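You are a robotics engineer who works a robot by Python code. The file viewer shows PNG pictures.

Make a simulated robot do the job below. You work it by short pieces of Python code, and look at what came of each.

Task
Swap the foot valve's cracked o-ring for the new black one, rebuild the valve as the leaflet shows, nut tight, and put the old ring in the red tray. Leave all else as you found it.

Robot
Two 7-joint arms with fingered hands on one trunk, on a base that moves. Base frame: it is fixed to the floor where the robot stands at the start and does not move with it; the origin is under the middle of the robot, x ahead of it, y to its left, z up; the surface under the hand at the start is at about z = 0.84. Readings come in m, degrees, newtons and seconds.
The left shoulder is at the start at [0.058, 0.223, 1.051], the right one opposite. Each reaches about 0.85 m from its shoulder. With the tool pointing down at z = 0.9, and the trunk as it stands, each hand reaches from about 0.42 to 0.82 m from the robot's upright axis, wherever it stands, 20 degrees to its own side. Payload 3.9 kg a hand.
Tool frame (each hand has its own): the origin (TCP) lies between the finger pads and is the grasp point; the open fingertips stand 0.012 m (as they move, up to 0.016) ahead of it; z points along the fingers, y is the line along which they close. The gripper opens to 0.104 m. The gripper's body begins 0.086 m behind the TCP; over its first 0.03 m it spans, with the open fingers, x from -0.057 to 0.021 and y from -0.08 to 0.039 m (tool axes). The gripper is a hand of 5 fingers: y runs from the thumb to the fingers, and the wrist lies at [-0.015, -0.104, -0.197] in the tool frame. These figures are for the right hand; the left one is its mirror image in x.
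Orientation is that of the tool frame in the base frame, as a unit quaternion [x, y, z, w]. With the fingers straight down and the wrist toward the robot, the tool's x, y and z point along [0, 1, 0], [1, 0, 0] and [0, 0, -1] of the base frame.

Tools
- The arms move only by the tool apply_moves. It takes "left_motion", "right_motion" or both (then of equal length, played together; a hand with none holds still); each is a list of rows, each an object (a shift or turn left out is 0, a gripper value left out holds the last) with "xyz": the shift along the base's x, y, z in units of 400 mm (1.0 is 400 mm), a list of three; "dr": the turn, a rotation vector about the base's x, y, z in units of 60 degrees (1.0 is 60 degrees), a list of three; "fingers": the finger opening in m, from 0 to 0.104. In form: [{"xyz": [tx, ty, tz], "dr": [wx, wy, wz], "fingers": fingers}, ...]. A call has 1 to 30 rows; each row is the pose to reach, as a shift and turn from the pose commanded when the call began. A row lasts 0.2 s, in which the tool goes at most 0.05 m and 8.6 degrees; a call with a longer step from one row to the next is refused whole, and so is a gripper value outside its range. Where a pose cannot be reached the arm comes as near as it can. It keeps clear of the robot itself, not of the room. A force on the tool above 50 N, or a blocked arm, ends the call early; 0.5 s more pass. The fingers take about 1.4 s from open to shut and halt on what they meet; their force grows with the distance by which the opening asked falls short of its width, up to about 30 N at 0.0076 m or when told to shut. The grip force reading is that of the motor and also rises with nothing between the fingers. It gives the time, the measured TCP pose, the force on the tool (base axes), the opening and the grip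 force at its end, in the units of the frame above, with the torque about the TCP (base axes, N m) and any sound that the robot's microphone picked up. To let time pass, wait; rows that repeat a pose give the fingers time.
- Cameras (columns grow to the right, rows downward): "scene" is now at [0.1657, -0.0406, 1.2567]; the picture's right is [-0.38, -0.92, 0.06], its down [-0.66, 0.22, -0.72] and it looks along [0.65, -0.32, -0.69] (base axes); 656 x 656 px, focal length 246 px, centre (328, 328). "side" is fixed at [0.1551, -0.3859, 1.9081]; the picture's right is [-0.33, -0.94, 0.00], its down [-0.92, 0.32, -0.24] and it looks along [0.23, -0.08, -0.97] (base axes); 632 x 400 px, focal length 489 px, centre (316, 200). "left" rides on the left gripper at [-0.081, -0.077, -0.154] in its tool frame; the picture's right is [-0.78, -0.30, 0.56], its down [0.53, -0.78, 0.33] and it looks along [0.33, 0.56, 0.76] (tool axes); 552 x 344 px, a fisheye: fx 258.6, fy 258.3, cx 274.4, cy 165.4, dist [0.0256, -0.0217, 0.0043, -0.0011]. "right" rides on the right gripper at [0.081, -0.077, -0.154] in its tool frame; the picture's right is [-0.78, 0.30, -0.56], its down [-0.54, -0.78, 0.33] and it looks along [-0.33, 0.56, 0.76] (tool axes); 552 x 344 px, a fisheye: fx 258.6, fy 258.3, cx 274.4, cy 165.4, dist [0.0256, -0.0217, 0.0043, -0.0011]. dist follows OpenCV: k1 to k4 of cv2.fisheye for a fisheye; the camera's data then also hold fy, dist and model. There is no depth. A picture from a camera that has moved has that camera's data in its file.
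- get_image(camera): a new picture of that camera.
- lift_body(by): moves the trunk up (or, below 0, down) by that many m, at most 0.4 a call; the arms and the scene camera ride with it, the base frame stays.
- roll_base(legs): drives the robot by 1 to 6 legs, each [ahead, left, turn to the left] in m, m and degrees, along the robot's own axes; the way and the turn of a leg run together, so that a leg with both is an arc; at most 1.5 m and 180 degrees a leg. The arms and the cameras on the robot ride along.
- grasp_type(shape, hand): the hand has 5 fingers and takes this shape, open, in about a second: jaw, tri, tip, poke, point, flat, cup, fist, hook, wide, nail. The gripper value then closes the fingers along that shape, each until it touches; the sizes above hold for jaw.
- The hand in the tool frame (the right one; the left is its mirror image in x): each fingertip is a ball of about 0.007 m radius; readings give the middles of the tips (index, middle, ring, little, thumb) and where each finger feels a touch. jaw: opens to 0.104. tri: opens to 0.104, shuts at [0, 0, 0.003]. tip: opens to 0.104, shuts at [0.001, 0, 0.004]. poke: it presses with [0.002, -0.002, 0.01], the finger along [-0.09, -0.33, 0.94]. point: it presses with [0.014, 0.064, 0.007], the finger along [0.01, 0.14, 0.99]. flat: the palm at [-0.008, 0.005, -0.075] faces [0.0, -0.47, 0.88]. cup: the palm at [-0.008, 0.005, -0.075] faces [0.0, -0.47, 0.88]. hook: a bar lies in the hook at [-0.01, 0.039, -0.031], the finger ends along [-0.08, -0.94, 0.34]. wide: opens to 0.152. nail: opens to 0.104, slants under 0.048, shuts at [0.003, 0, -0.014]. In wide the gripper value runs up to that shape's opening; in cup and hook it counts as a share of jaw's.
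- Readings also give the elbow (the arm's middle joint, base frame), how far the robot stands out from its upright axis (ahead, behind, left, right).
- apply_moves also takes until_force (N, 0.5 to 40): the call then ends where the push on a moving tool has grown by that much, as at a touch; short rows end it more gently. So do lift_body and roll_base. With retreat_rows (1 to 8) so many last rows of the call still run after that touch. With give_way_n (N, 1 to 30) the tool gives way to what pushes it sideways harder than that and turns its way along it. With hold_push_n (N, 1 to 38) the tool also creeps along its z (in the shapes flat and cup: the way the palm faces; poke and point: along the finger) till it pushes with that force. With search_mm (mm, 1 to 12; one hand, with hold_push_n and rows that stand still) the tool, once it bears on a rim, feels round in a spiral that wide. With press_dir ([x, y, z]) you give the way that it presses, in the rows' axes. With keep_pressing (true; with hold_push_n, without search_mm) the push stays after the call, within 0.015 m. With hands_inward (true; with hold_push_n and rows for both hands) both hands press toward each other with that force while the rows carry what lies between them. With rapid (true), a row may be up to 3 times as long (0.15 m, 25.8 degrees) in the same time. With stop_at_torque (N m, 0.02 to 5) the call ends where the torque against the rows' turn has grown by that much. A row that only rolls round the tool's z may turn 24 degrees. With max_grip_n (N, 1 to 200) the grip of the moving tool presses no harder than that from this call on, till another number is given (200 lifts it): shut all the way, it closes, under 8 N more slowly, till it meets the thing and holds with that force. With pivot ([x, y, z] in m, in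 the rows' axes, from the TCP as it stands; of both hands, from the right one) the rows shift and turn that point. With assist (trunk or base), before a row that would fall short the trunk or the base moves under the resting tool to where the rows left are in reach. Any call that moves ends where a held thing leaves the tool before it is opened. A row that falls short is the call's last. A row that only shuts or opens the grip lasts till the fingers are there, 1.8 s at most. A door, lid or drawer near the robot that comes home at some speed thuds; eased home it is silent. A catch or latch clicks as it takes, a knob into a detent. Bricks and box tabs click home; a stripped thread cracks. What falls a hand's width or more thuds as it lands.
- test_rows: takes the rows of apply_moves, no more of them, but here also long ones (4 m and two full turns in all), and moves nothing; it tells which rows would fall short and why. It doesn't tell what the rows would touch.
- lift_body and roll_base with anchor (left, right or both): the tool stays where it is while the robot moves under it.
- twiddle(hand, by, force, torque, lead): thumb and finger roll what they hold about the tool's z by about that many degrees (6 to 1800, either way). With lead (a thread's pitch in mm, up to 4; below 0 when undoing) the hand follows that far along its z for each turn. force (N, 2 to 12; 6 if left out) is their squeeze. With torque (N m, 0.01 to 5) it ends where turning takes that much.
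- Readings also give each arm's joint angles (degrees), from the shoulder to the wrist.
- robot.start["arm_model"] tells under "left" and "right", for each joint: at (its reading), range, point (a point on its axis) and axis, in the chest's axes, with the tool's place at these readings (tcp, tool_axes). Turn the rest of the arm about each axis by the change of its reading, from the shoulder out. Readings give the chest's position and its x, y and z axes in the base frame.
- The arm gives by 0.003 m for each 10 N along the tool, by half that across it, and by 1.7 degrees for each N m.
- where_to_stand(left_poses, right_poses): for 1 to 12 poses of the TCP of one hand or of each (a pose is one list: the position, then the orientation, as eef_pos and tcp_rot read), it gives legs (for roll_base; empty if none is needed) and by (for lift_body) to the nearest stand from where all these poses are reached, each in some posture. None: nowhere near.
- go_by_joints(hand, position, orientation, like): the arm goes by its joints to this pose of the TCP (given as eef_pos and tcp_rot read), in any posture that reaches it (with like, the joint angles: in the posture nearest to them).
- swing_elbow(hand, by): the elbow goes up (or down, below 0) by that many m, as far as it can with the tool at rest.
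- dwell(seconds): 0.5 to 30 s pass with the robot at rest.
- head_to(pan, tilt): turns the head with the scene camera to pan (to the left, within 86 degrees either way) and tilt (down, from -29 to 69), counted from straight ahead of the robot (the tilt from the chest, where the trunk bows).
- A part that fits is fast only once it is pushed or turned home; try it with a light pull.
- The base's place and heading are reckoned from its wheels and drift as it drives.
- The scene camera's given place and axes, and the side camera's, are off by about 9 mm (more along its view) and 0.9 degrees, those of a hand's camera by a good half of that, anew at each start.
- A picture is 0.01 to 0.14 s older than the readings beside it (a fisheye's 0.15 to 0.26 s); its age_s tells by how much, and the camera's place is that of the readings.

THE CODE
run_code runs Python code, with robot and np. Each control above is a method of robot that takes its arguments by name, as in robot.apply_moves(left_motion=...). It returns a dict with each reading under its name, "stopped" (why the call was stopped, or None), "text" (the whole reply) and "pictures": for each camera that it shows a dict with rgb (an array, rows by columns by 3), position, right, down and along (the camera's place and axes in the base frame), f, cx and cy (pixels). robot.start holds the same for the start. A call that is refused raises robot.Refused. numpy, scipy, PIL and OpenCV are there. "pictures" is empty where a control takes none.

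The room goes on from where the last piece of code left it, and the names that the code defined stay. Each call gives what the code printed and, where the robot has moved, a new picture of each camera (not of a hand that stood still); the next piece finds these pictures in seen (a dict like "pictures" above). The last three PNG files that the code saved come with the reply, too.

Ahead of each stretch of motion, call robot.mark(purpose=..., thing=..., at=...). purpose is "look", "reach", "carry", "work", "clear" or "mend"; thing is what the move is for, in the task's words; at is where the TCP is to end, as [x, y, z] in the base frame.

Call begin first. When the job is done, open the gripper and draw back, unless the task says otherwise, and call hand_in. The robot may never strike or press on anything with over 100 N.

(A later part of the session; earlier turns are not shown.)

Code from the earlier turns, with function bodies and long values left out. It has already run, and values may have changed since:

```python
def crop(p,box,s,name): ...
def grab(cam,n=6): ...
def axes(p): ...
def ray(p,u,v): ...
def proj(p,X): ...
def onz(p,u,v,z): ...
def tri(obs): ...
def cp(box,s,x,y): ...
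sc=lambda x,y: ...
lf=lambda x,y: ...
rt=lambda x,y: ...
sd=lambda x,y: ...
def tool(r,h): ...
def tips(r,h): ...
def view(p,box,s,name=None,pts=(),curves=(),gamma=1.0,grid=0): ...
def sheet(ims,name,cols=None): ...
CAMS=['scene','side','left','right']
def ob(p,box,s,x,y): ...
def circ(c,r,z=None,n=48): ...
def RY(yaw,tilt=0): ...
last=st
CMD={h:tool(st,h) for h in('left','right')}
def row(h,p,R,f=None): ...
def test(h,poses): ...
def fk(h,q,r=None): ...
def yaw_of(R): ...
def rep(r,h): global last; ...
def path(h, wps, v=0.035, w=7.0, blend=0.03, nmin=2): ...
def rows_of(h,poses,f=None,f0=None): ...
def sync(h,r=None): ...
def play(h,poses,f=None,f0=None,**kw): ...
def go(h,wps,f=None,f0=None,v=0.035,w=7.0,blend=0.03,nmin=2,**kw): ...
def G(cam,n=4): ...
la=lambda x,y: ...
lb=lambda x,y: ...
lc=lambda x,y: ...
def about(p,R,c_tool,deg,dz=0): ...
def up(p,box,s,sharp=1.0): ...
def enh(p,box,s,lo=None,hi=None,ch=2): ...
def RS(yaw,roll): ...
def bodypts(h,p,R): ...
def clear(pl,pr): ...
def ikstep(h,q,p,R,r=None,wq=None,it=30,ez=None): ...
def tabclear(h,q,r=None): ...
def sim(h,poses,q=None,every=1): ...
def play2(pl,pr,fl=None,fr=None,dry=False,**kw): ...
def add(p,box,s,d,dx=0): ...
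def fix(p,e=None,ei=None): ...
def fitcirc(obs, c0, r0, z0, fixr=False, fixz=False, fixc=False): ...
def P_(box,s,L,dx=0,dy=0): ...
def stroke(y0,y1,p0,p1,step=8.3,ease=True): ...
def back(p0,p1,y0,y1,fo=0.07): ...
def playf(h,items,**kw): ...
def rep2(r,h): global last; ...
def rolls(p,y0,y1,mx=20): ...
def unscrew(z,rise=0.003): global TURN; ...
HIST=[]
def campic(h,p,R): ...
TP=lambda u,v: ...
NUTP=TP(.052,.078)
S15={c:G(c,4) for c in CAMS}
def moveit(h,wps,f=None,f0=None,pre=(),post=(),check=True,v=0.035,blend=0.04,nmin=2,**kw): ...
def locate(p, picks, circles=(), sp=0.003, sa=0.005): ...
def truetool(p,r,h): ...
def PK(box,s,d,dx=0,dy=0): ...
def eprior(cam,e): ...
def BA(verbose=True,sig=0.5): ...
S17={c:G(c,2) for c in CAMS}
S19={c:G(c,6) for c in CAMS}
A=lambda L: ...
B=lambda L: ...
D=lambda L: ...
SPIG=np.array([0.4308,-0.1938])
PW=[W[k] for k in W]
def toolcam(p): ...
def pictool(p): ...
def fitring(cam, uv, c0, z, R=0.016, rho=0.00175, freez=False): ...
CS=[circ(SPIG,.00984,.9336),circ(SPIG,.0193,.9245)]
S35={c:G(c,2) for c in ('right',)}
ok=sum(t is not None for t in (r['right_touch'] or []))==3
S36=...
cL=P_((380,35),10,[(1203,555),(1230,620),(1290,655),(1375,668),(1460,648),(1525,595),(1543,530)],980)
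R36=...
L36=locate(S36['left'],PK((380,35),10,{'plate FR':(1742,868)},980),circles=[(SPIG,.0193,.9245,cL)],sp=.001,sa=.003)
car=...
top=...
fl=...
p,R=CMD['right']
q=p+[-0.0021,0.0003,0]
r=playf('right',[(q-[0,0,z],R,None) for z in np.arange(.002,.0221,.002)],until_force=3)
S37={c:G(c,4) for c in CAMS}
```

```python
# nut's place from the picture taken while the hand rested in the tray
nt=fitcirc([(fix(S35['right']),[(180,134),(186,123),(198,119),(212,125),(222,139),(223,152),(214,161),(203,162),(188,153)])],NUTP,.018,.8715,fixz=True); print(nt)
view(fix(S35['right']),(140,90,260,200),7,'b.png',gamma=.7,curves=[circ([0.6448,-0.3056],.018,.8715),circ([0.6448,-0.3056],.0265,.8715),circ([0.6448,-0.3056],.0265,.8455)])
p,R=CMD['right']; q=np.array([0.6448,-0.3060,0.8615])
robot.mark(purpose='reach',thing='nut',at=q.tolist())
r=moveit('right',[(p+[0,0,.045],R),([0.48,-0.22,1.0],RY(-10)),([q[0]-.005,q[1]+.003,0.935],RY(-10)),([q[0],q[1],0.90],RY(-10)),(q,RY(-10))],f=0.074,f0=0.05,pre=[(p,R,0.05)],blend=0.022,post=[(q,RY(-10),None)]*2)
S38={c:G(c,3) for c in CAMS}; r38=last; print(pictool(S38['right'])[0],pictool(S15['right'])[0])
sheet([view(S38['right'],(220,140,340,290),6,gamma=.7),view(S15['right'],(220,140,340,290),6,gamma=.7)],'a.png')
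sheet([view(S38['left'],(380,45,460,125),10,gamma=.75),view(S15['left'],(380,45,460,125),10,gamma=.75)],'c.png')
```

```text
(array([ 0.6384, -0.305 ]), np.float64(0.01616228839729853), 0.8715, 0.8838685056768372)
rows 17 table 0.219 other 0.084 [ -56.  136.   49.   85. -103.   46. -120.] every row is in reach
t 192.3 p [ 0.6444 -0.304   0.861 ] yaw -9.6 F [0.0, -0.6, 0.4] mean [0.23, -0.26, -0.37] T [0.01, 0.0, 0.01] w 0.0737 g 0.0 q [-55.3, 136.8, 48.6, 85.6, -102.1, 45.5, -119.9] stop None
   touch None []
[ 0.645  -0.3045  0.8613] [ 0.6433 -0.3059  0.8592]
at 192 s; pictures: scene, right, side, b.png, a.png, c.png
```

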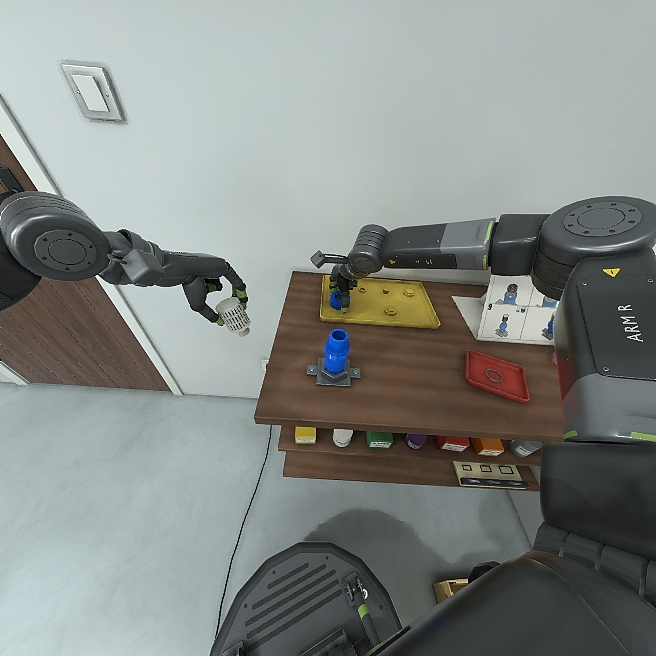

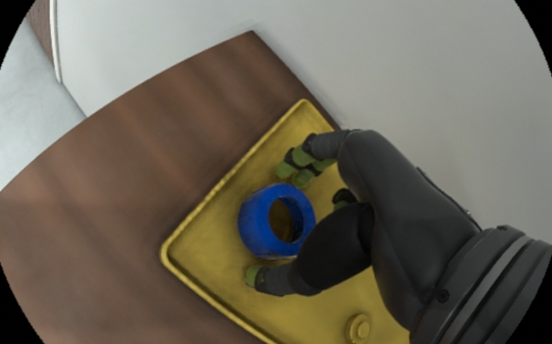

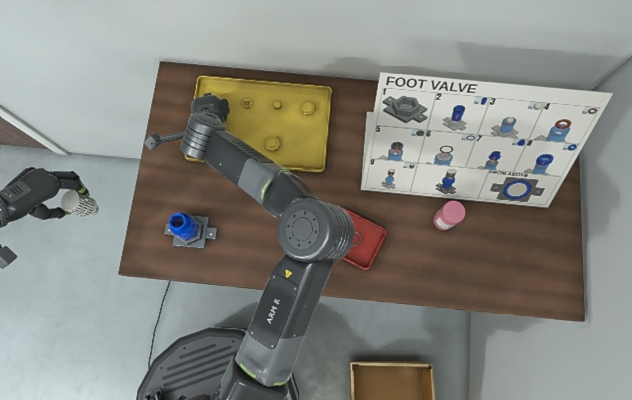

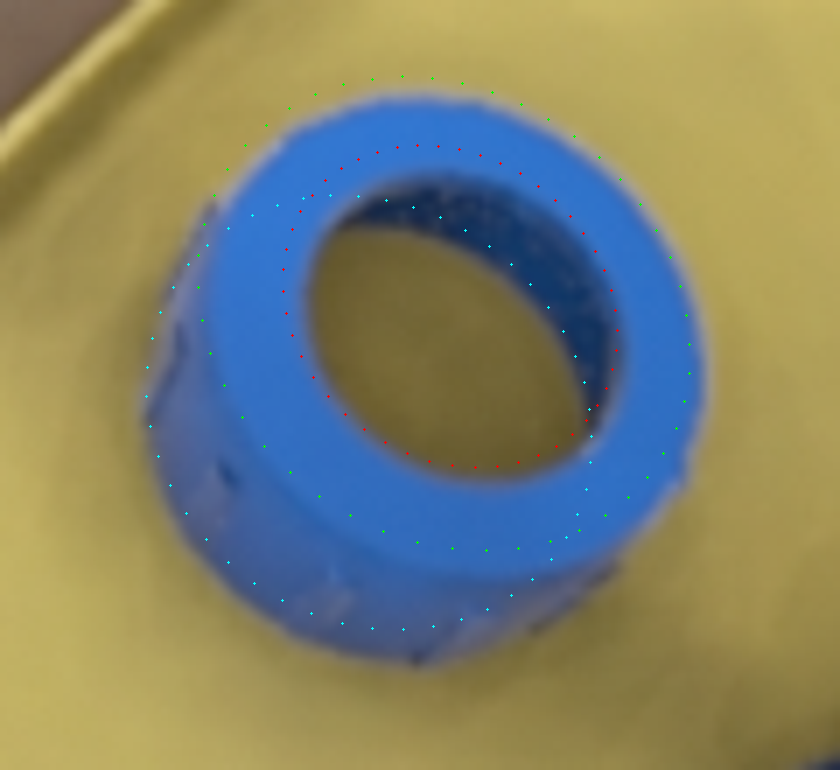

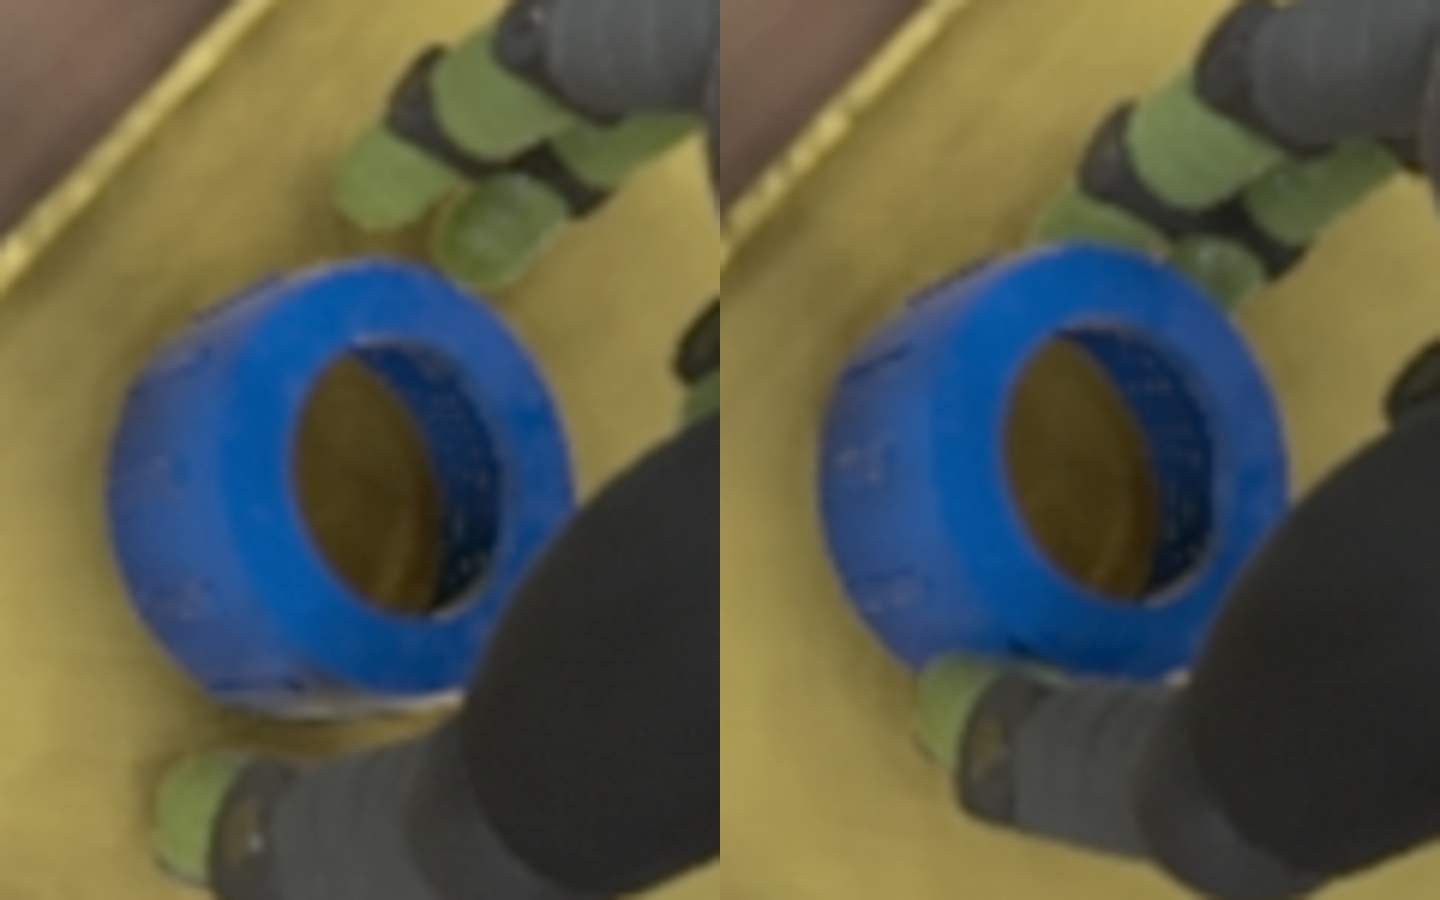

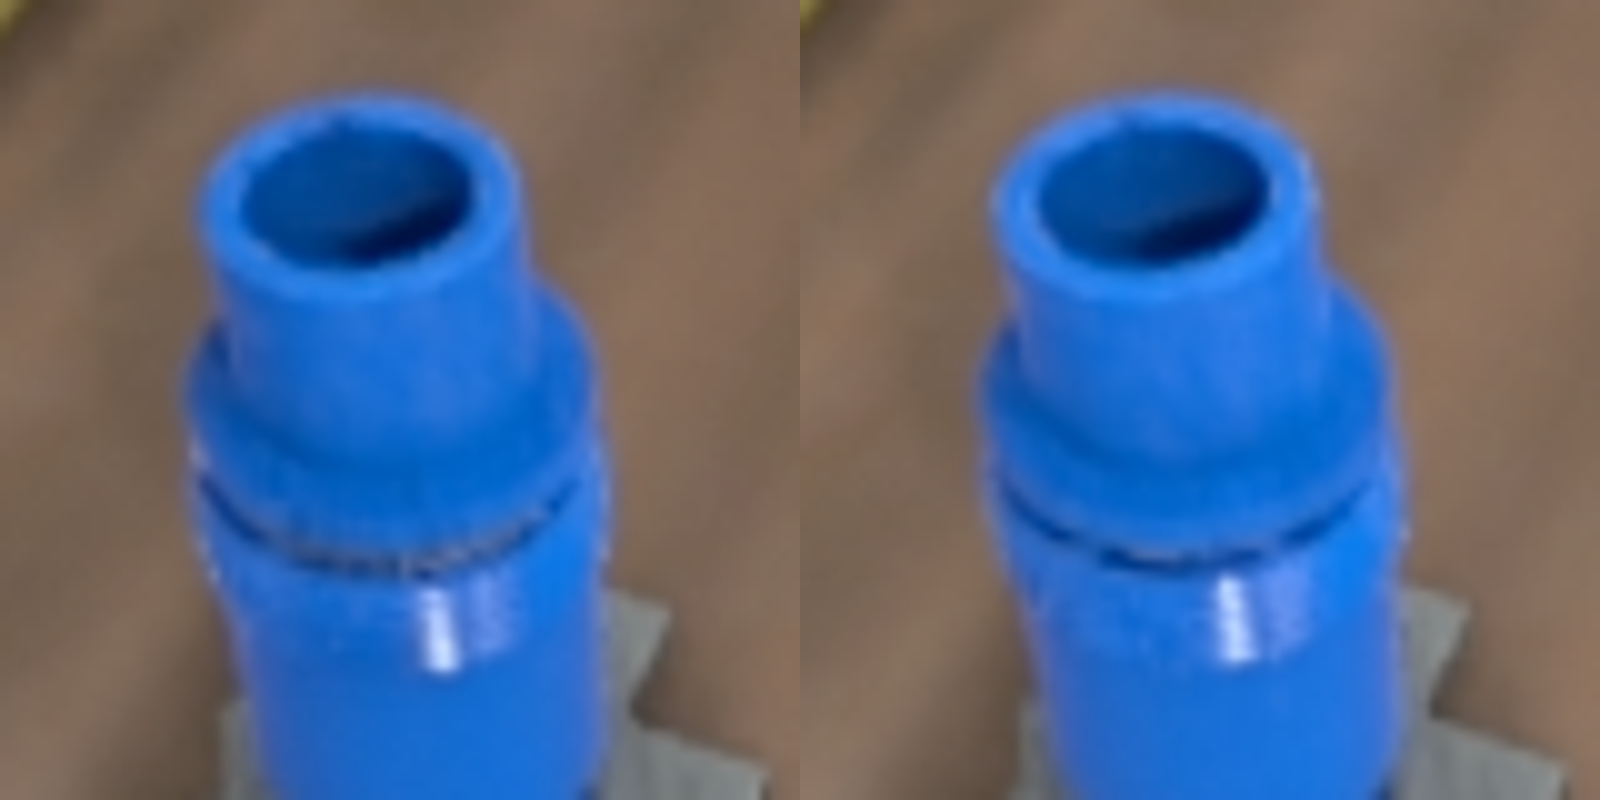

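```python
p,R=CMD['right']; p=p+R@np.array([-.002,-.0004,.001])
r=playf('right',[(p,R,0.066),(p,R,0.0),(p,R,0.0)],max_grip_n=15); print(r['right_fingertips'])
S39={c:G(c,2) for c in ('right',)}; r39=last; print(pictool(S39['right'])[0])
ok=sum(t is not None for t in (r['right_touch'] or []))==3
if ok:
    q=np.array([0.4308,-0.1945,0.962]); robot.mark(purpose='carry',thing='nut',at=[q[0],q[1],0.937])
    r=moveit('right',[(p+[0,0,.08],R),([0.49,-0.225,1.005],RY(28)),([q[0],q[1],1.0],RY(42)),(q,RY(42))],blend=0.025,post=[(q,RY(42),None)]*2)
    S40={c:G(c,4) for c in CAMS}; r40=last; print(pictool(S40['right'])[0])
    sheet([view(fix(S40['right']),(180,165,330,295),6,gamma=.7,pts=PW),view(fix(S40['left']),(375,30,465,130),9,gamma=.75)],'a.png')
    view(fix(S40['scene']),(305,300,375,392),10,'b.png',gamma=.75,pts=PW)
```

```text
t 194.0 p [ 0.6448 -0.3074  0.8602] yaw -9.6 F [0.5, 0.1, -0.1] mean [0.07, 0.08, -0.2] T [0.0, -0.01, -0.02] w 0.0496 g 14.6 q [-55.5, 136.1, 49.4, 85.8, -102.4, 46.0, -120.3] stop None
   touch [[0.0076, 0.0269, 0.0037], [-0.0081, 0.0274, 0.0039], None, None, [-0.0006, -0.0292, 0.0034]] []
[[0.0087, 0.0303, 0.004], [-0.009, 0.0314, 0.0043], [-0.0249, -0.0067, -0.059], [-0.0361, -0.0077, -0.0651], [-0.0007, -0.0342, 0.0029]]
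[ 0.6442 -0.3075  0.8618]
rows 17 table 0.236 other 0.103 [ -37.  115.   60.  125.  -80.   53. -164.] every row is in reach
t 197.6 p [ 0.4297 -0.1935  0.9619] yaw 42.2 F [0.4, -0.3, 0.6] mean [-0.17, 0.34, -0.59] T [-0.01, 0.01, 0.01] w 0.0487 g 15.2 q [-35.6, 115.6, 58.4, 124.9, -78.6, 52.6, -164.0] stop None
   touch [[0.0079, 0.0274, 0.0036], [-0.0077, 0.0253, 0.0037], None, None, [-0.0001, -0.0292, 0.0027]] []
[ 0.4308 -0.1937  0.9624]
at 198 s; pictures: scene, right, side, a.png, b.png
```

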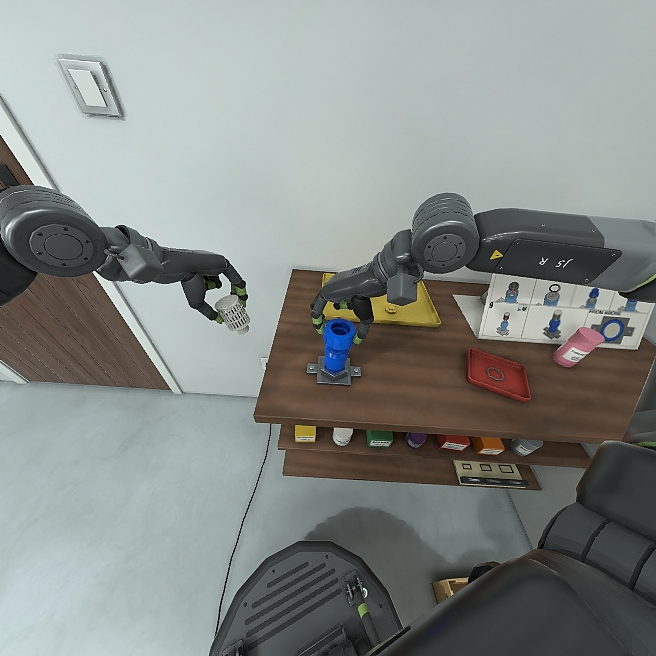

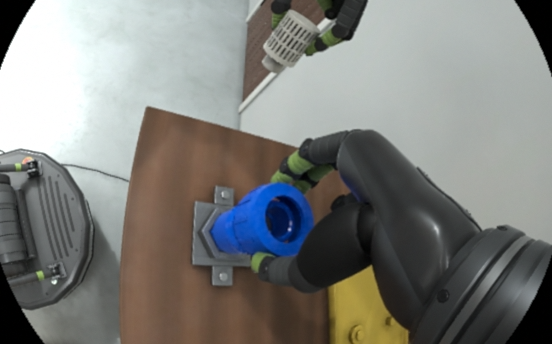

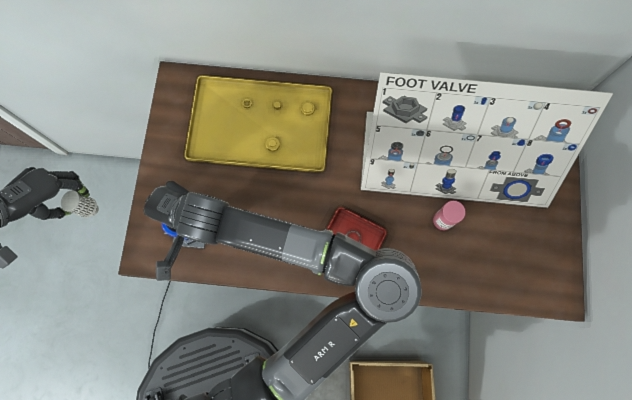

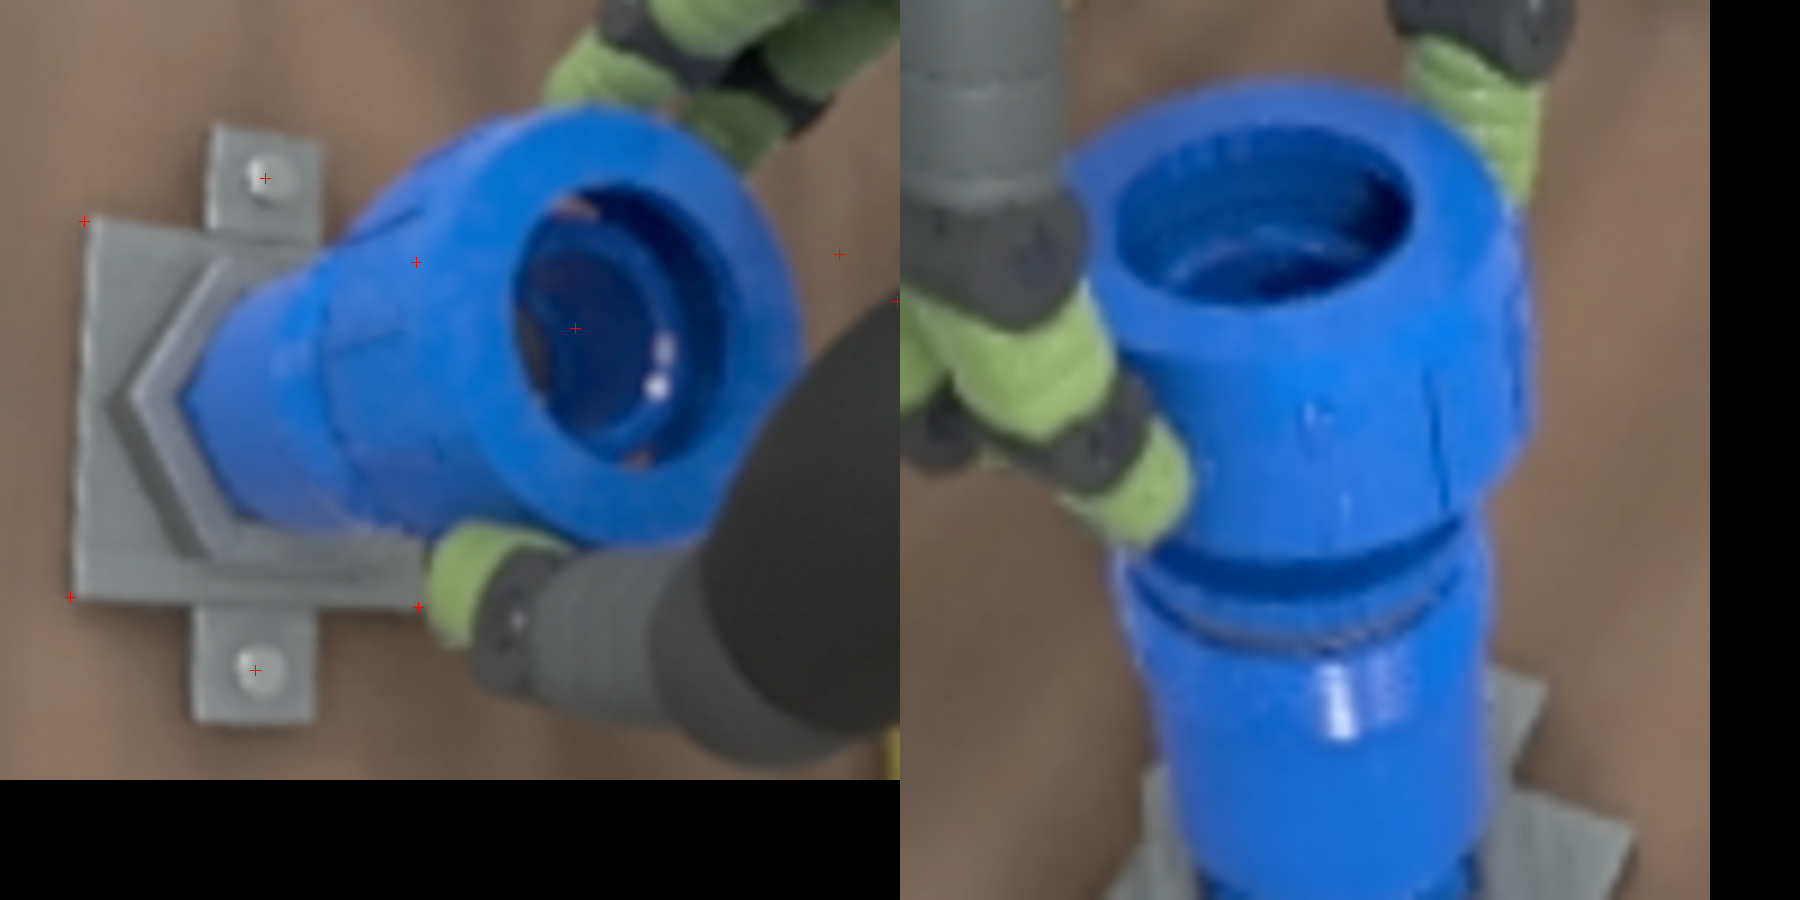

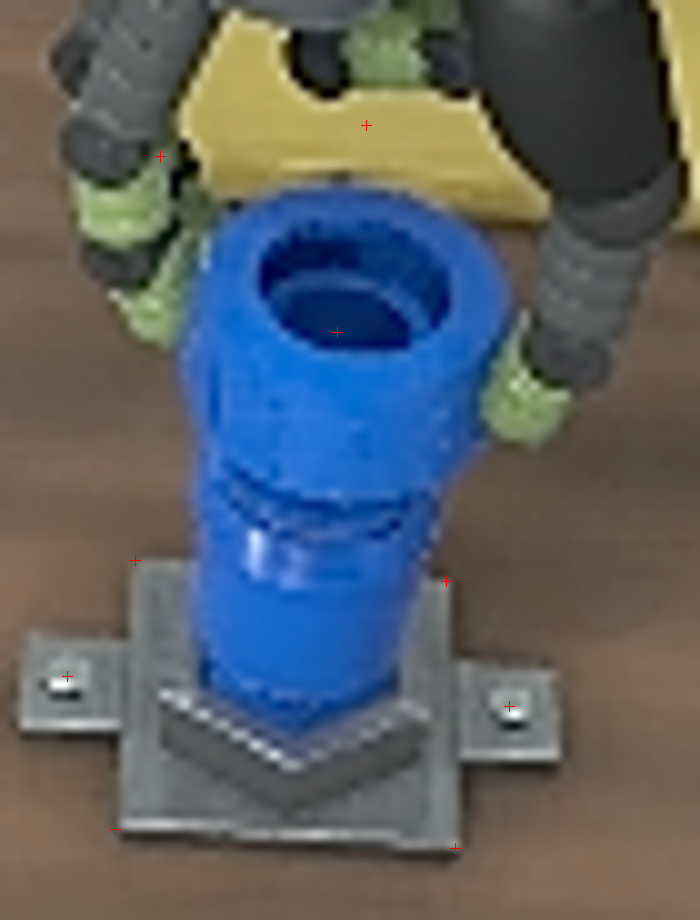

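```python
R40=locate(S40['right'],PK((180,165),6,{'bolt L':(270,176),'plate FL':(88,217),'plate FR':(74,598),'bolt R':(259,670)}),sp=.0015,sa=.003)
view(S40['left'],(380,100,465,180),9,'b.png',gamma=.8)
L40=locate(S40['left'],PK((375,30),9,{'plate FR':(1637,828)},900),circles=[(np.array([.4305,-.1935]),.0193,.9245,P_((375,30),9,[(1150,600),(1210,637),(1290,650),(1370,635),(1430,595)],900))],sp=.001,sa=.003)
C40=locate(S40['scene'],PK((305,300),10,{'bolt L':(68,677),'bolt R':(510,706),'plate FL':(120,826),'plate FR':(460,846),'plate BL':(138,561)}),sp=.001,sa=.003)
hR=P_((180,165),6,[(510,290),(525,235),(565,195),(610,185),(670,205),(712,265),(728,345),(715,415),(675,458),(635,467),(580,445),(535,385)])
hL=P_((375,30),9,[(1113,232),(1140,175),(1210,137),(1290,124),(1370,140),(1415,200),(1385,260),(1320,295),(1245,307),(1170,296),(1128,268)],900)
hC=P_((305,300),10,[(258,280),(280,238),(345,220),(420,240),(453,292),(425,338),(365,352),(295,333)])
h=fitcirc([(R40,hR),(L40,hL),(C40,hC)],SPIG,.0175,.974); print('hole',h)
bt=fitcirc([(L40,P_((375,30),9,[(1160,548),(1230,562),(1300,562),(1380,545),(1450,512),(1500,470)],900)),(R40,P_((180,165),6,[(325,290),(325,370),(345,450),(375,505)])),(C40,P_((305,300),10,[(215,455),(270,488),(340,503),(420,492)]))],h[0],.0275,h[2]-.026,fixr=True); print('bottom',bt)
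nk=fitcirc([(R40,P_((180,165),6,[(560,222),(620,232),(668,290),(688,360),(665,425),(615,455)])),(C40,P_((305,300),10,[(275,290),(320,272),(370,277),(415,305)]))],SPIG,.0165,.958,fixr=True,fixz=True); print('neck',nk)
cv=[circ(h[0],h[1],h[2]),circ(bt[0],bt[1],bt[2]),circ(nk[0],nk[1],nk[2])]
sheet([view(R40,(215,175,325,265),8,gamma=.7,curves=cv),view(L40,(385,30,455,110),10,gamma=.75,curves=cv)],'a.png')
```

```text
right shift [-0.3 -0.  -0.7] rot [-0.02 -0.03 -0.01] res [-0.1  0.1 -0.   0.4 -0.  -0.3  0.1 -0.1]
left shift [-0.7 -0.4  0.2] rot [0.06 0.07 0.03] res [-0.3  0.8  1.3  0.3  0.1  0.   0.2]
scene shift [-0.   0.2 -0. ] rot [-0.01 -0.03  0.02] res [ 0.1 -0.2  0.2 -0.1 -0.2  0.3 -0.2  0.1 -0.  -0.1]
hole (array([ 0.4275, -0.194 ]), np.float64(0.016833836261673073), np.float64(0.9722087803203151), 0.6158287073507902)
bottom (array([ 0.4278, -0.1949]), 0.0275, np.float64(0.9443379596262459), 0.641027031770504)
neck (array([ 0.4301, -0.1948]), 0.0165, 0.958, 0.6934688637356434)
at 198 s; pictures: b.png, a.png
```

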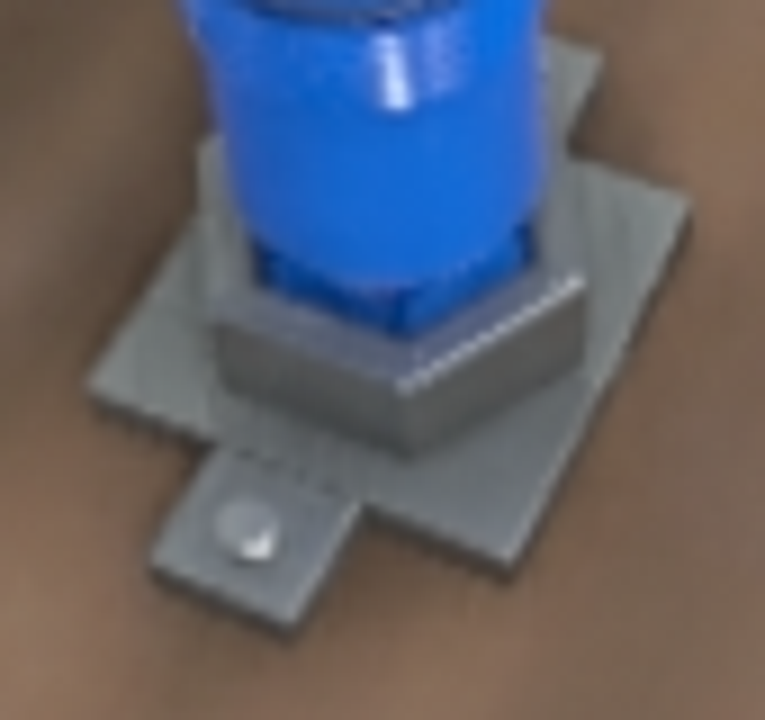

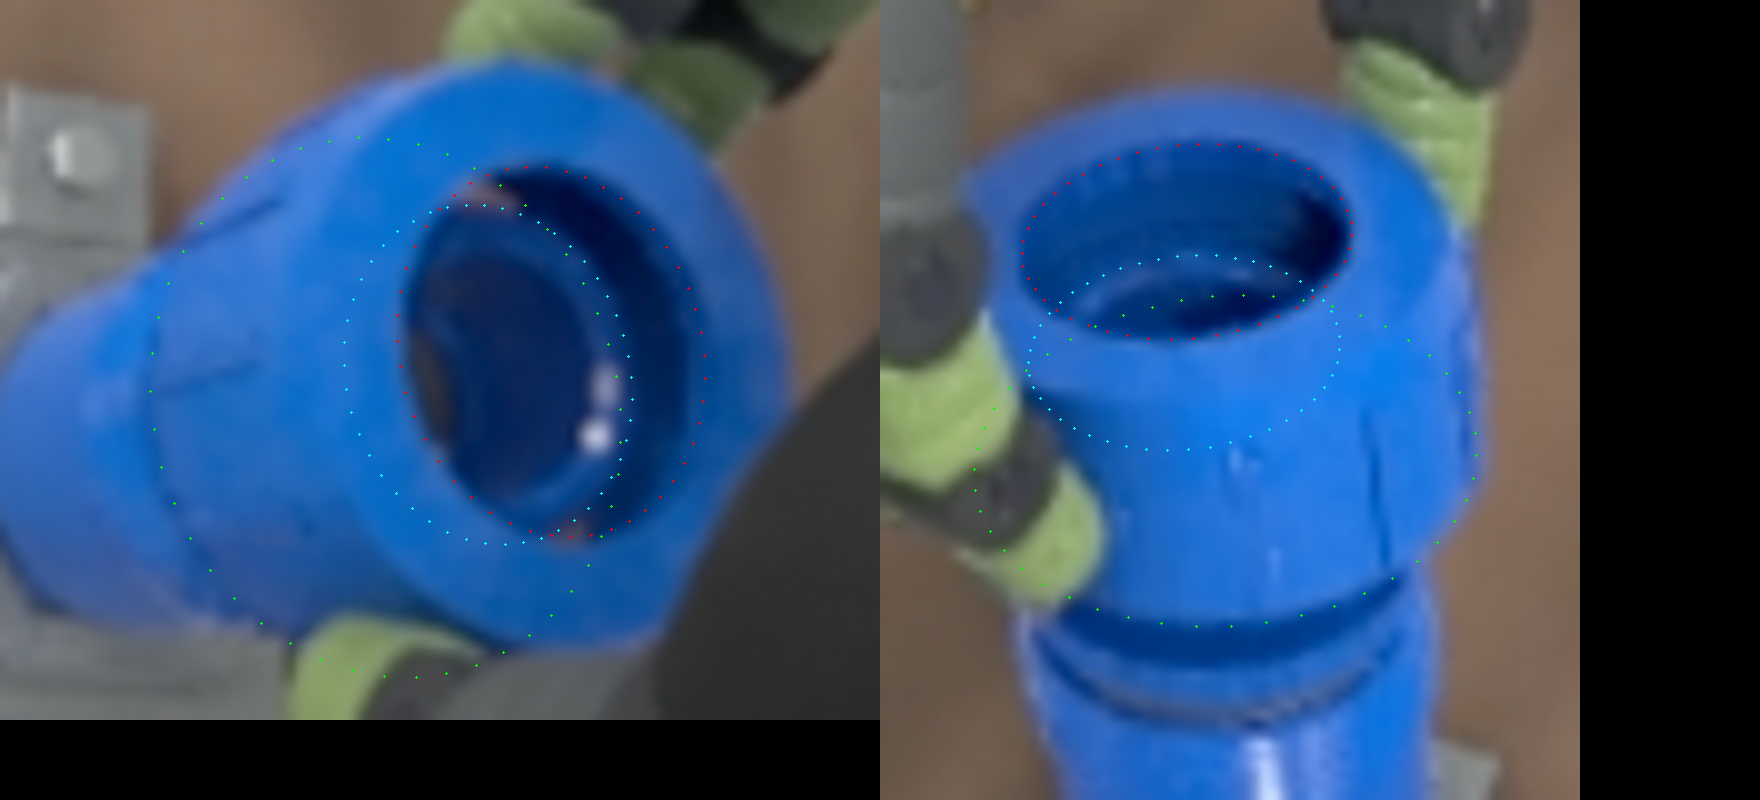

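```python
p,R=CMD['right']; q=p+[0.0029,0.0004,0]
r=playf('right',[(q-[0,0,z],R,None) for z in np.arange(.002,.0301,.0025)],until_force=3)
S41={c:G(c,4) for c in CAMS}; r41=last; print(pictool(S41['right'])[0])
sheet([view(S41['right'],(200,170,330,280),7,gamma=.7),view(S41['left'],(380,40,460,125),10,gamma=.75)],'a.png')
sheet([view(HIST[-2][2]['right'],(200,170,330,280),6,gamma=.7),view(HIST[-1][2]['right'],(200,170,330,280),6,gamma=.7)],'b.png')
```

```text
t 200.6 p [ 0.4343 -0.1939  0.9372] yaw 42.2 F [-0.5, -0.4, 1.4] mean None T [-0.01, -0.05, -0.01] w 0.0455 g 15.3 q [-39.0, 115.4, 57.7, 125.7, -82.8, 50.0, -162.6] stop stopped in row 12 (right hand): the force on the tool changed by as much as was asked; the commanded pose now lies on the row's line, as far along as the tool got
   touch [[0.0091, 0.0262, 0.0039], [-0.0076, 0.0264, 0.0027], None, None, [0.0004, -0.029, 0.0032]] []
[ 0.436  -0.1942  0.937 ]
at 201 s; pictures: scene, right, side, a.png, b.png
```

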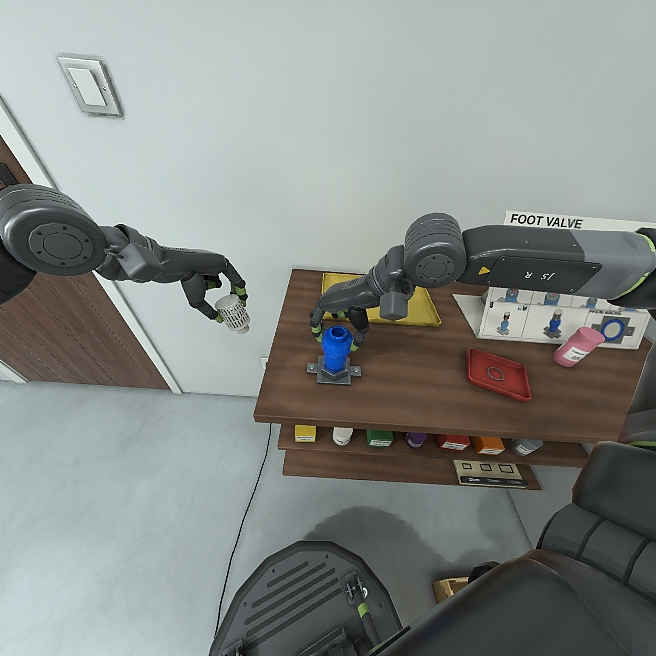

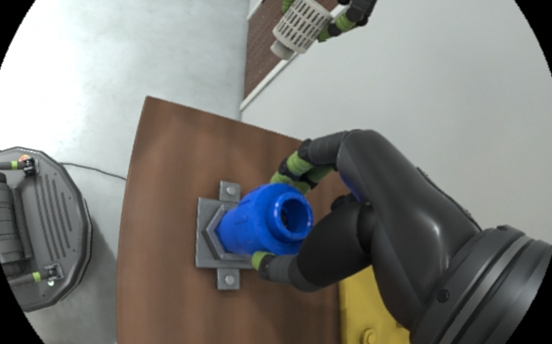

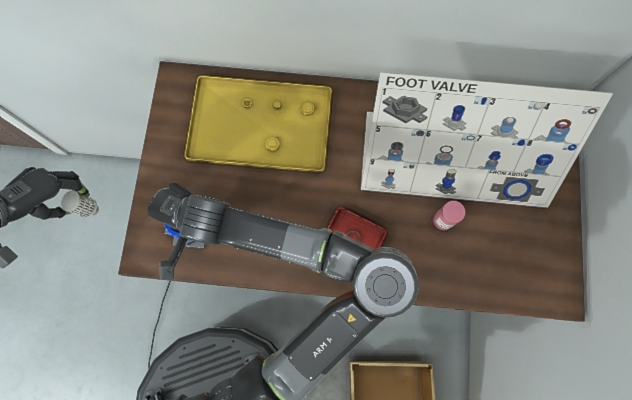

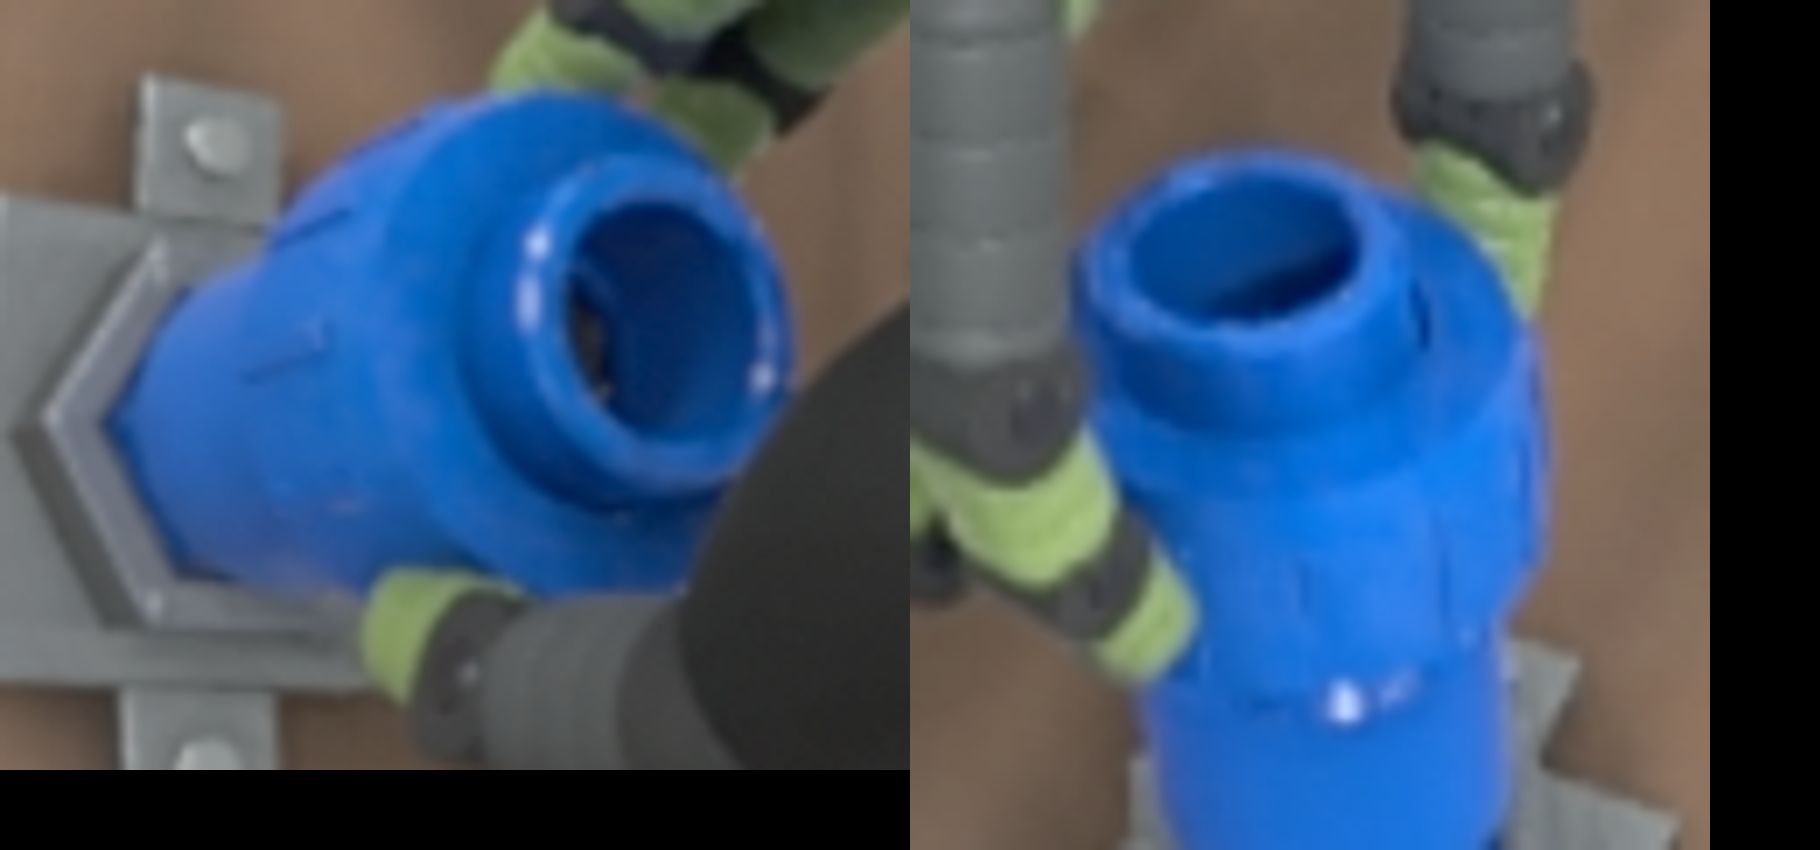

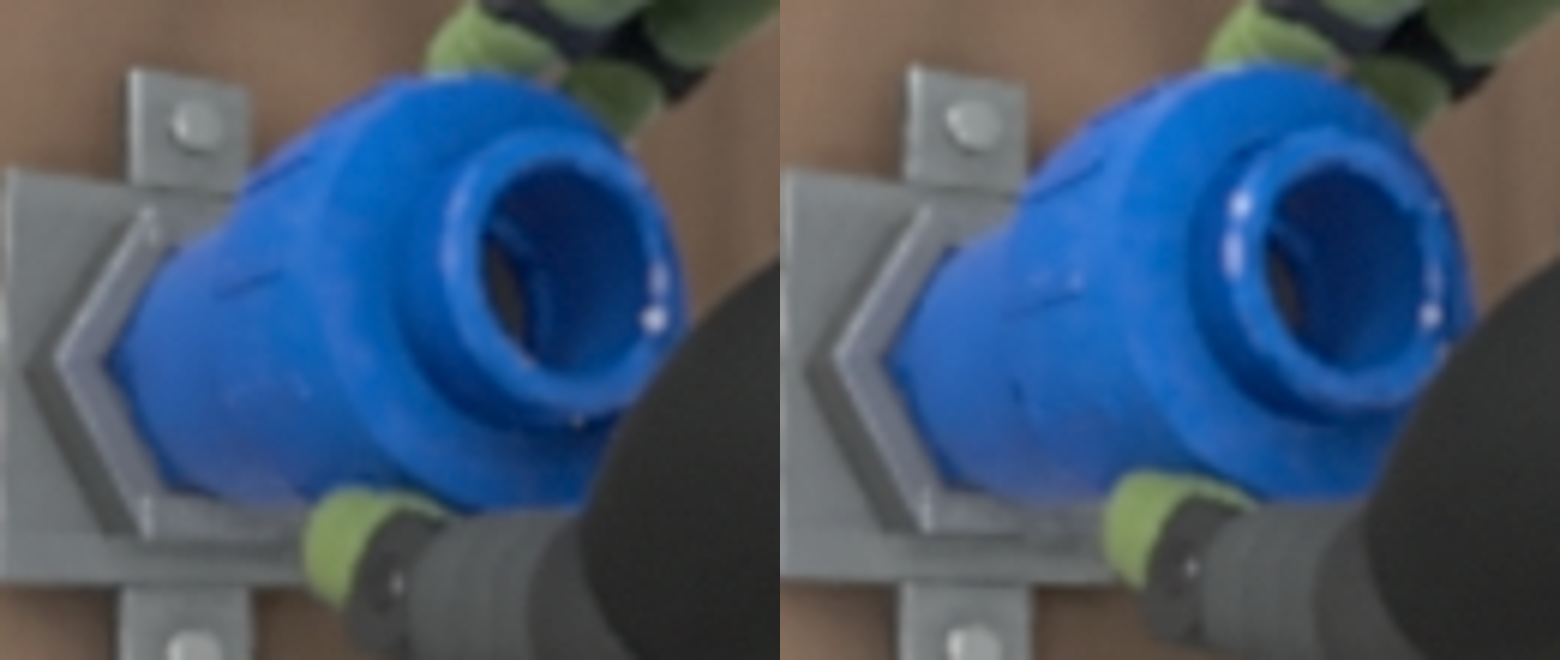

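```python
robot.mark(purpose='work',thing='nut',at=[0.431,-0.1937,0.93])
p,R=CMD['right']; c=p[:2]+np.array([-.0027,-.0004]); AX=np.array([0.4315,-0.1945])
ps=stroke(42,-58,p,p); it=[]
for i,(_,R_) in enumerate(ps):
    u=(i+1)/len(ps); a=np.radians(yaw_of(R_)-42); off=np.array([[np.cos(a),-np.sin(a)],[np.sin(a),np.cos(a)]])@np.array([.0027,.0004])
    cc=c+(AX-c)*min(1,2*u); it.append((np.array([*(cc+off),p[2]]),R_,None))
r=playf('right',it,hold_push_n=3,stop_at_torque=0.4); TIN=42-yaw_of(tool(r,'right')[1]); print(TIN)
H2=[(TIN,r,{c:G(c,2) for c in ('right','left')})]; print(pictool(H2[-1][2]['right'])[0])
S=H2[-1][2]
sheet([view(S['right'],(200,170,330,280),7,gamma=.7),view(S['left'],(380,40,460,125),10,gamma=.75)],'a.png')
```

```text
t 203.7 p [ 0.4316 -0.1965  0.937 ] yaw -57.8 F [0.9, -0.2, 1.9] mean None T [-0.02, -0.01, 0.05] w 0.0454 g 15.9 q [-37.3, 147.8, 57.1, 124.0, -88.1, 93.3, -42.1] stop None
   touch [[0.0086, 0.0262, 0.0037], [-0.0082, 0.0262, 0.0041], None, None, [0.001, -0.0289, 0.0029]] []
99.84165525714138
[ 0.4314 -0.1959  0.9362]
at 204 s; pictures: scene, right, side, a.png
```

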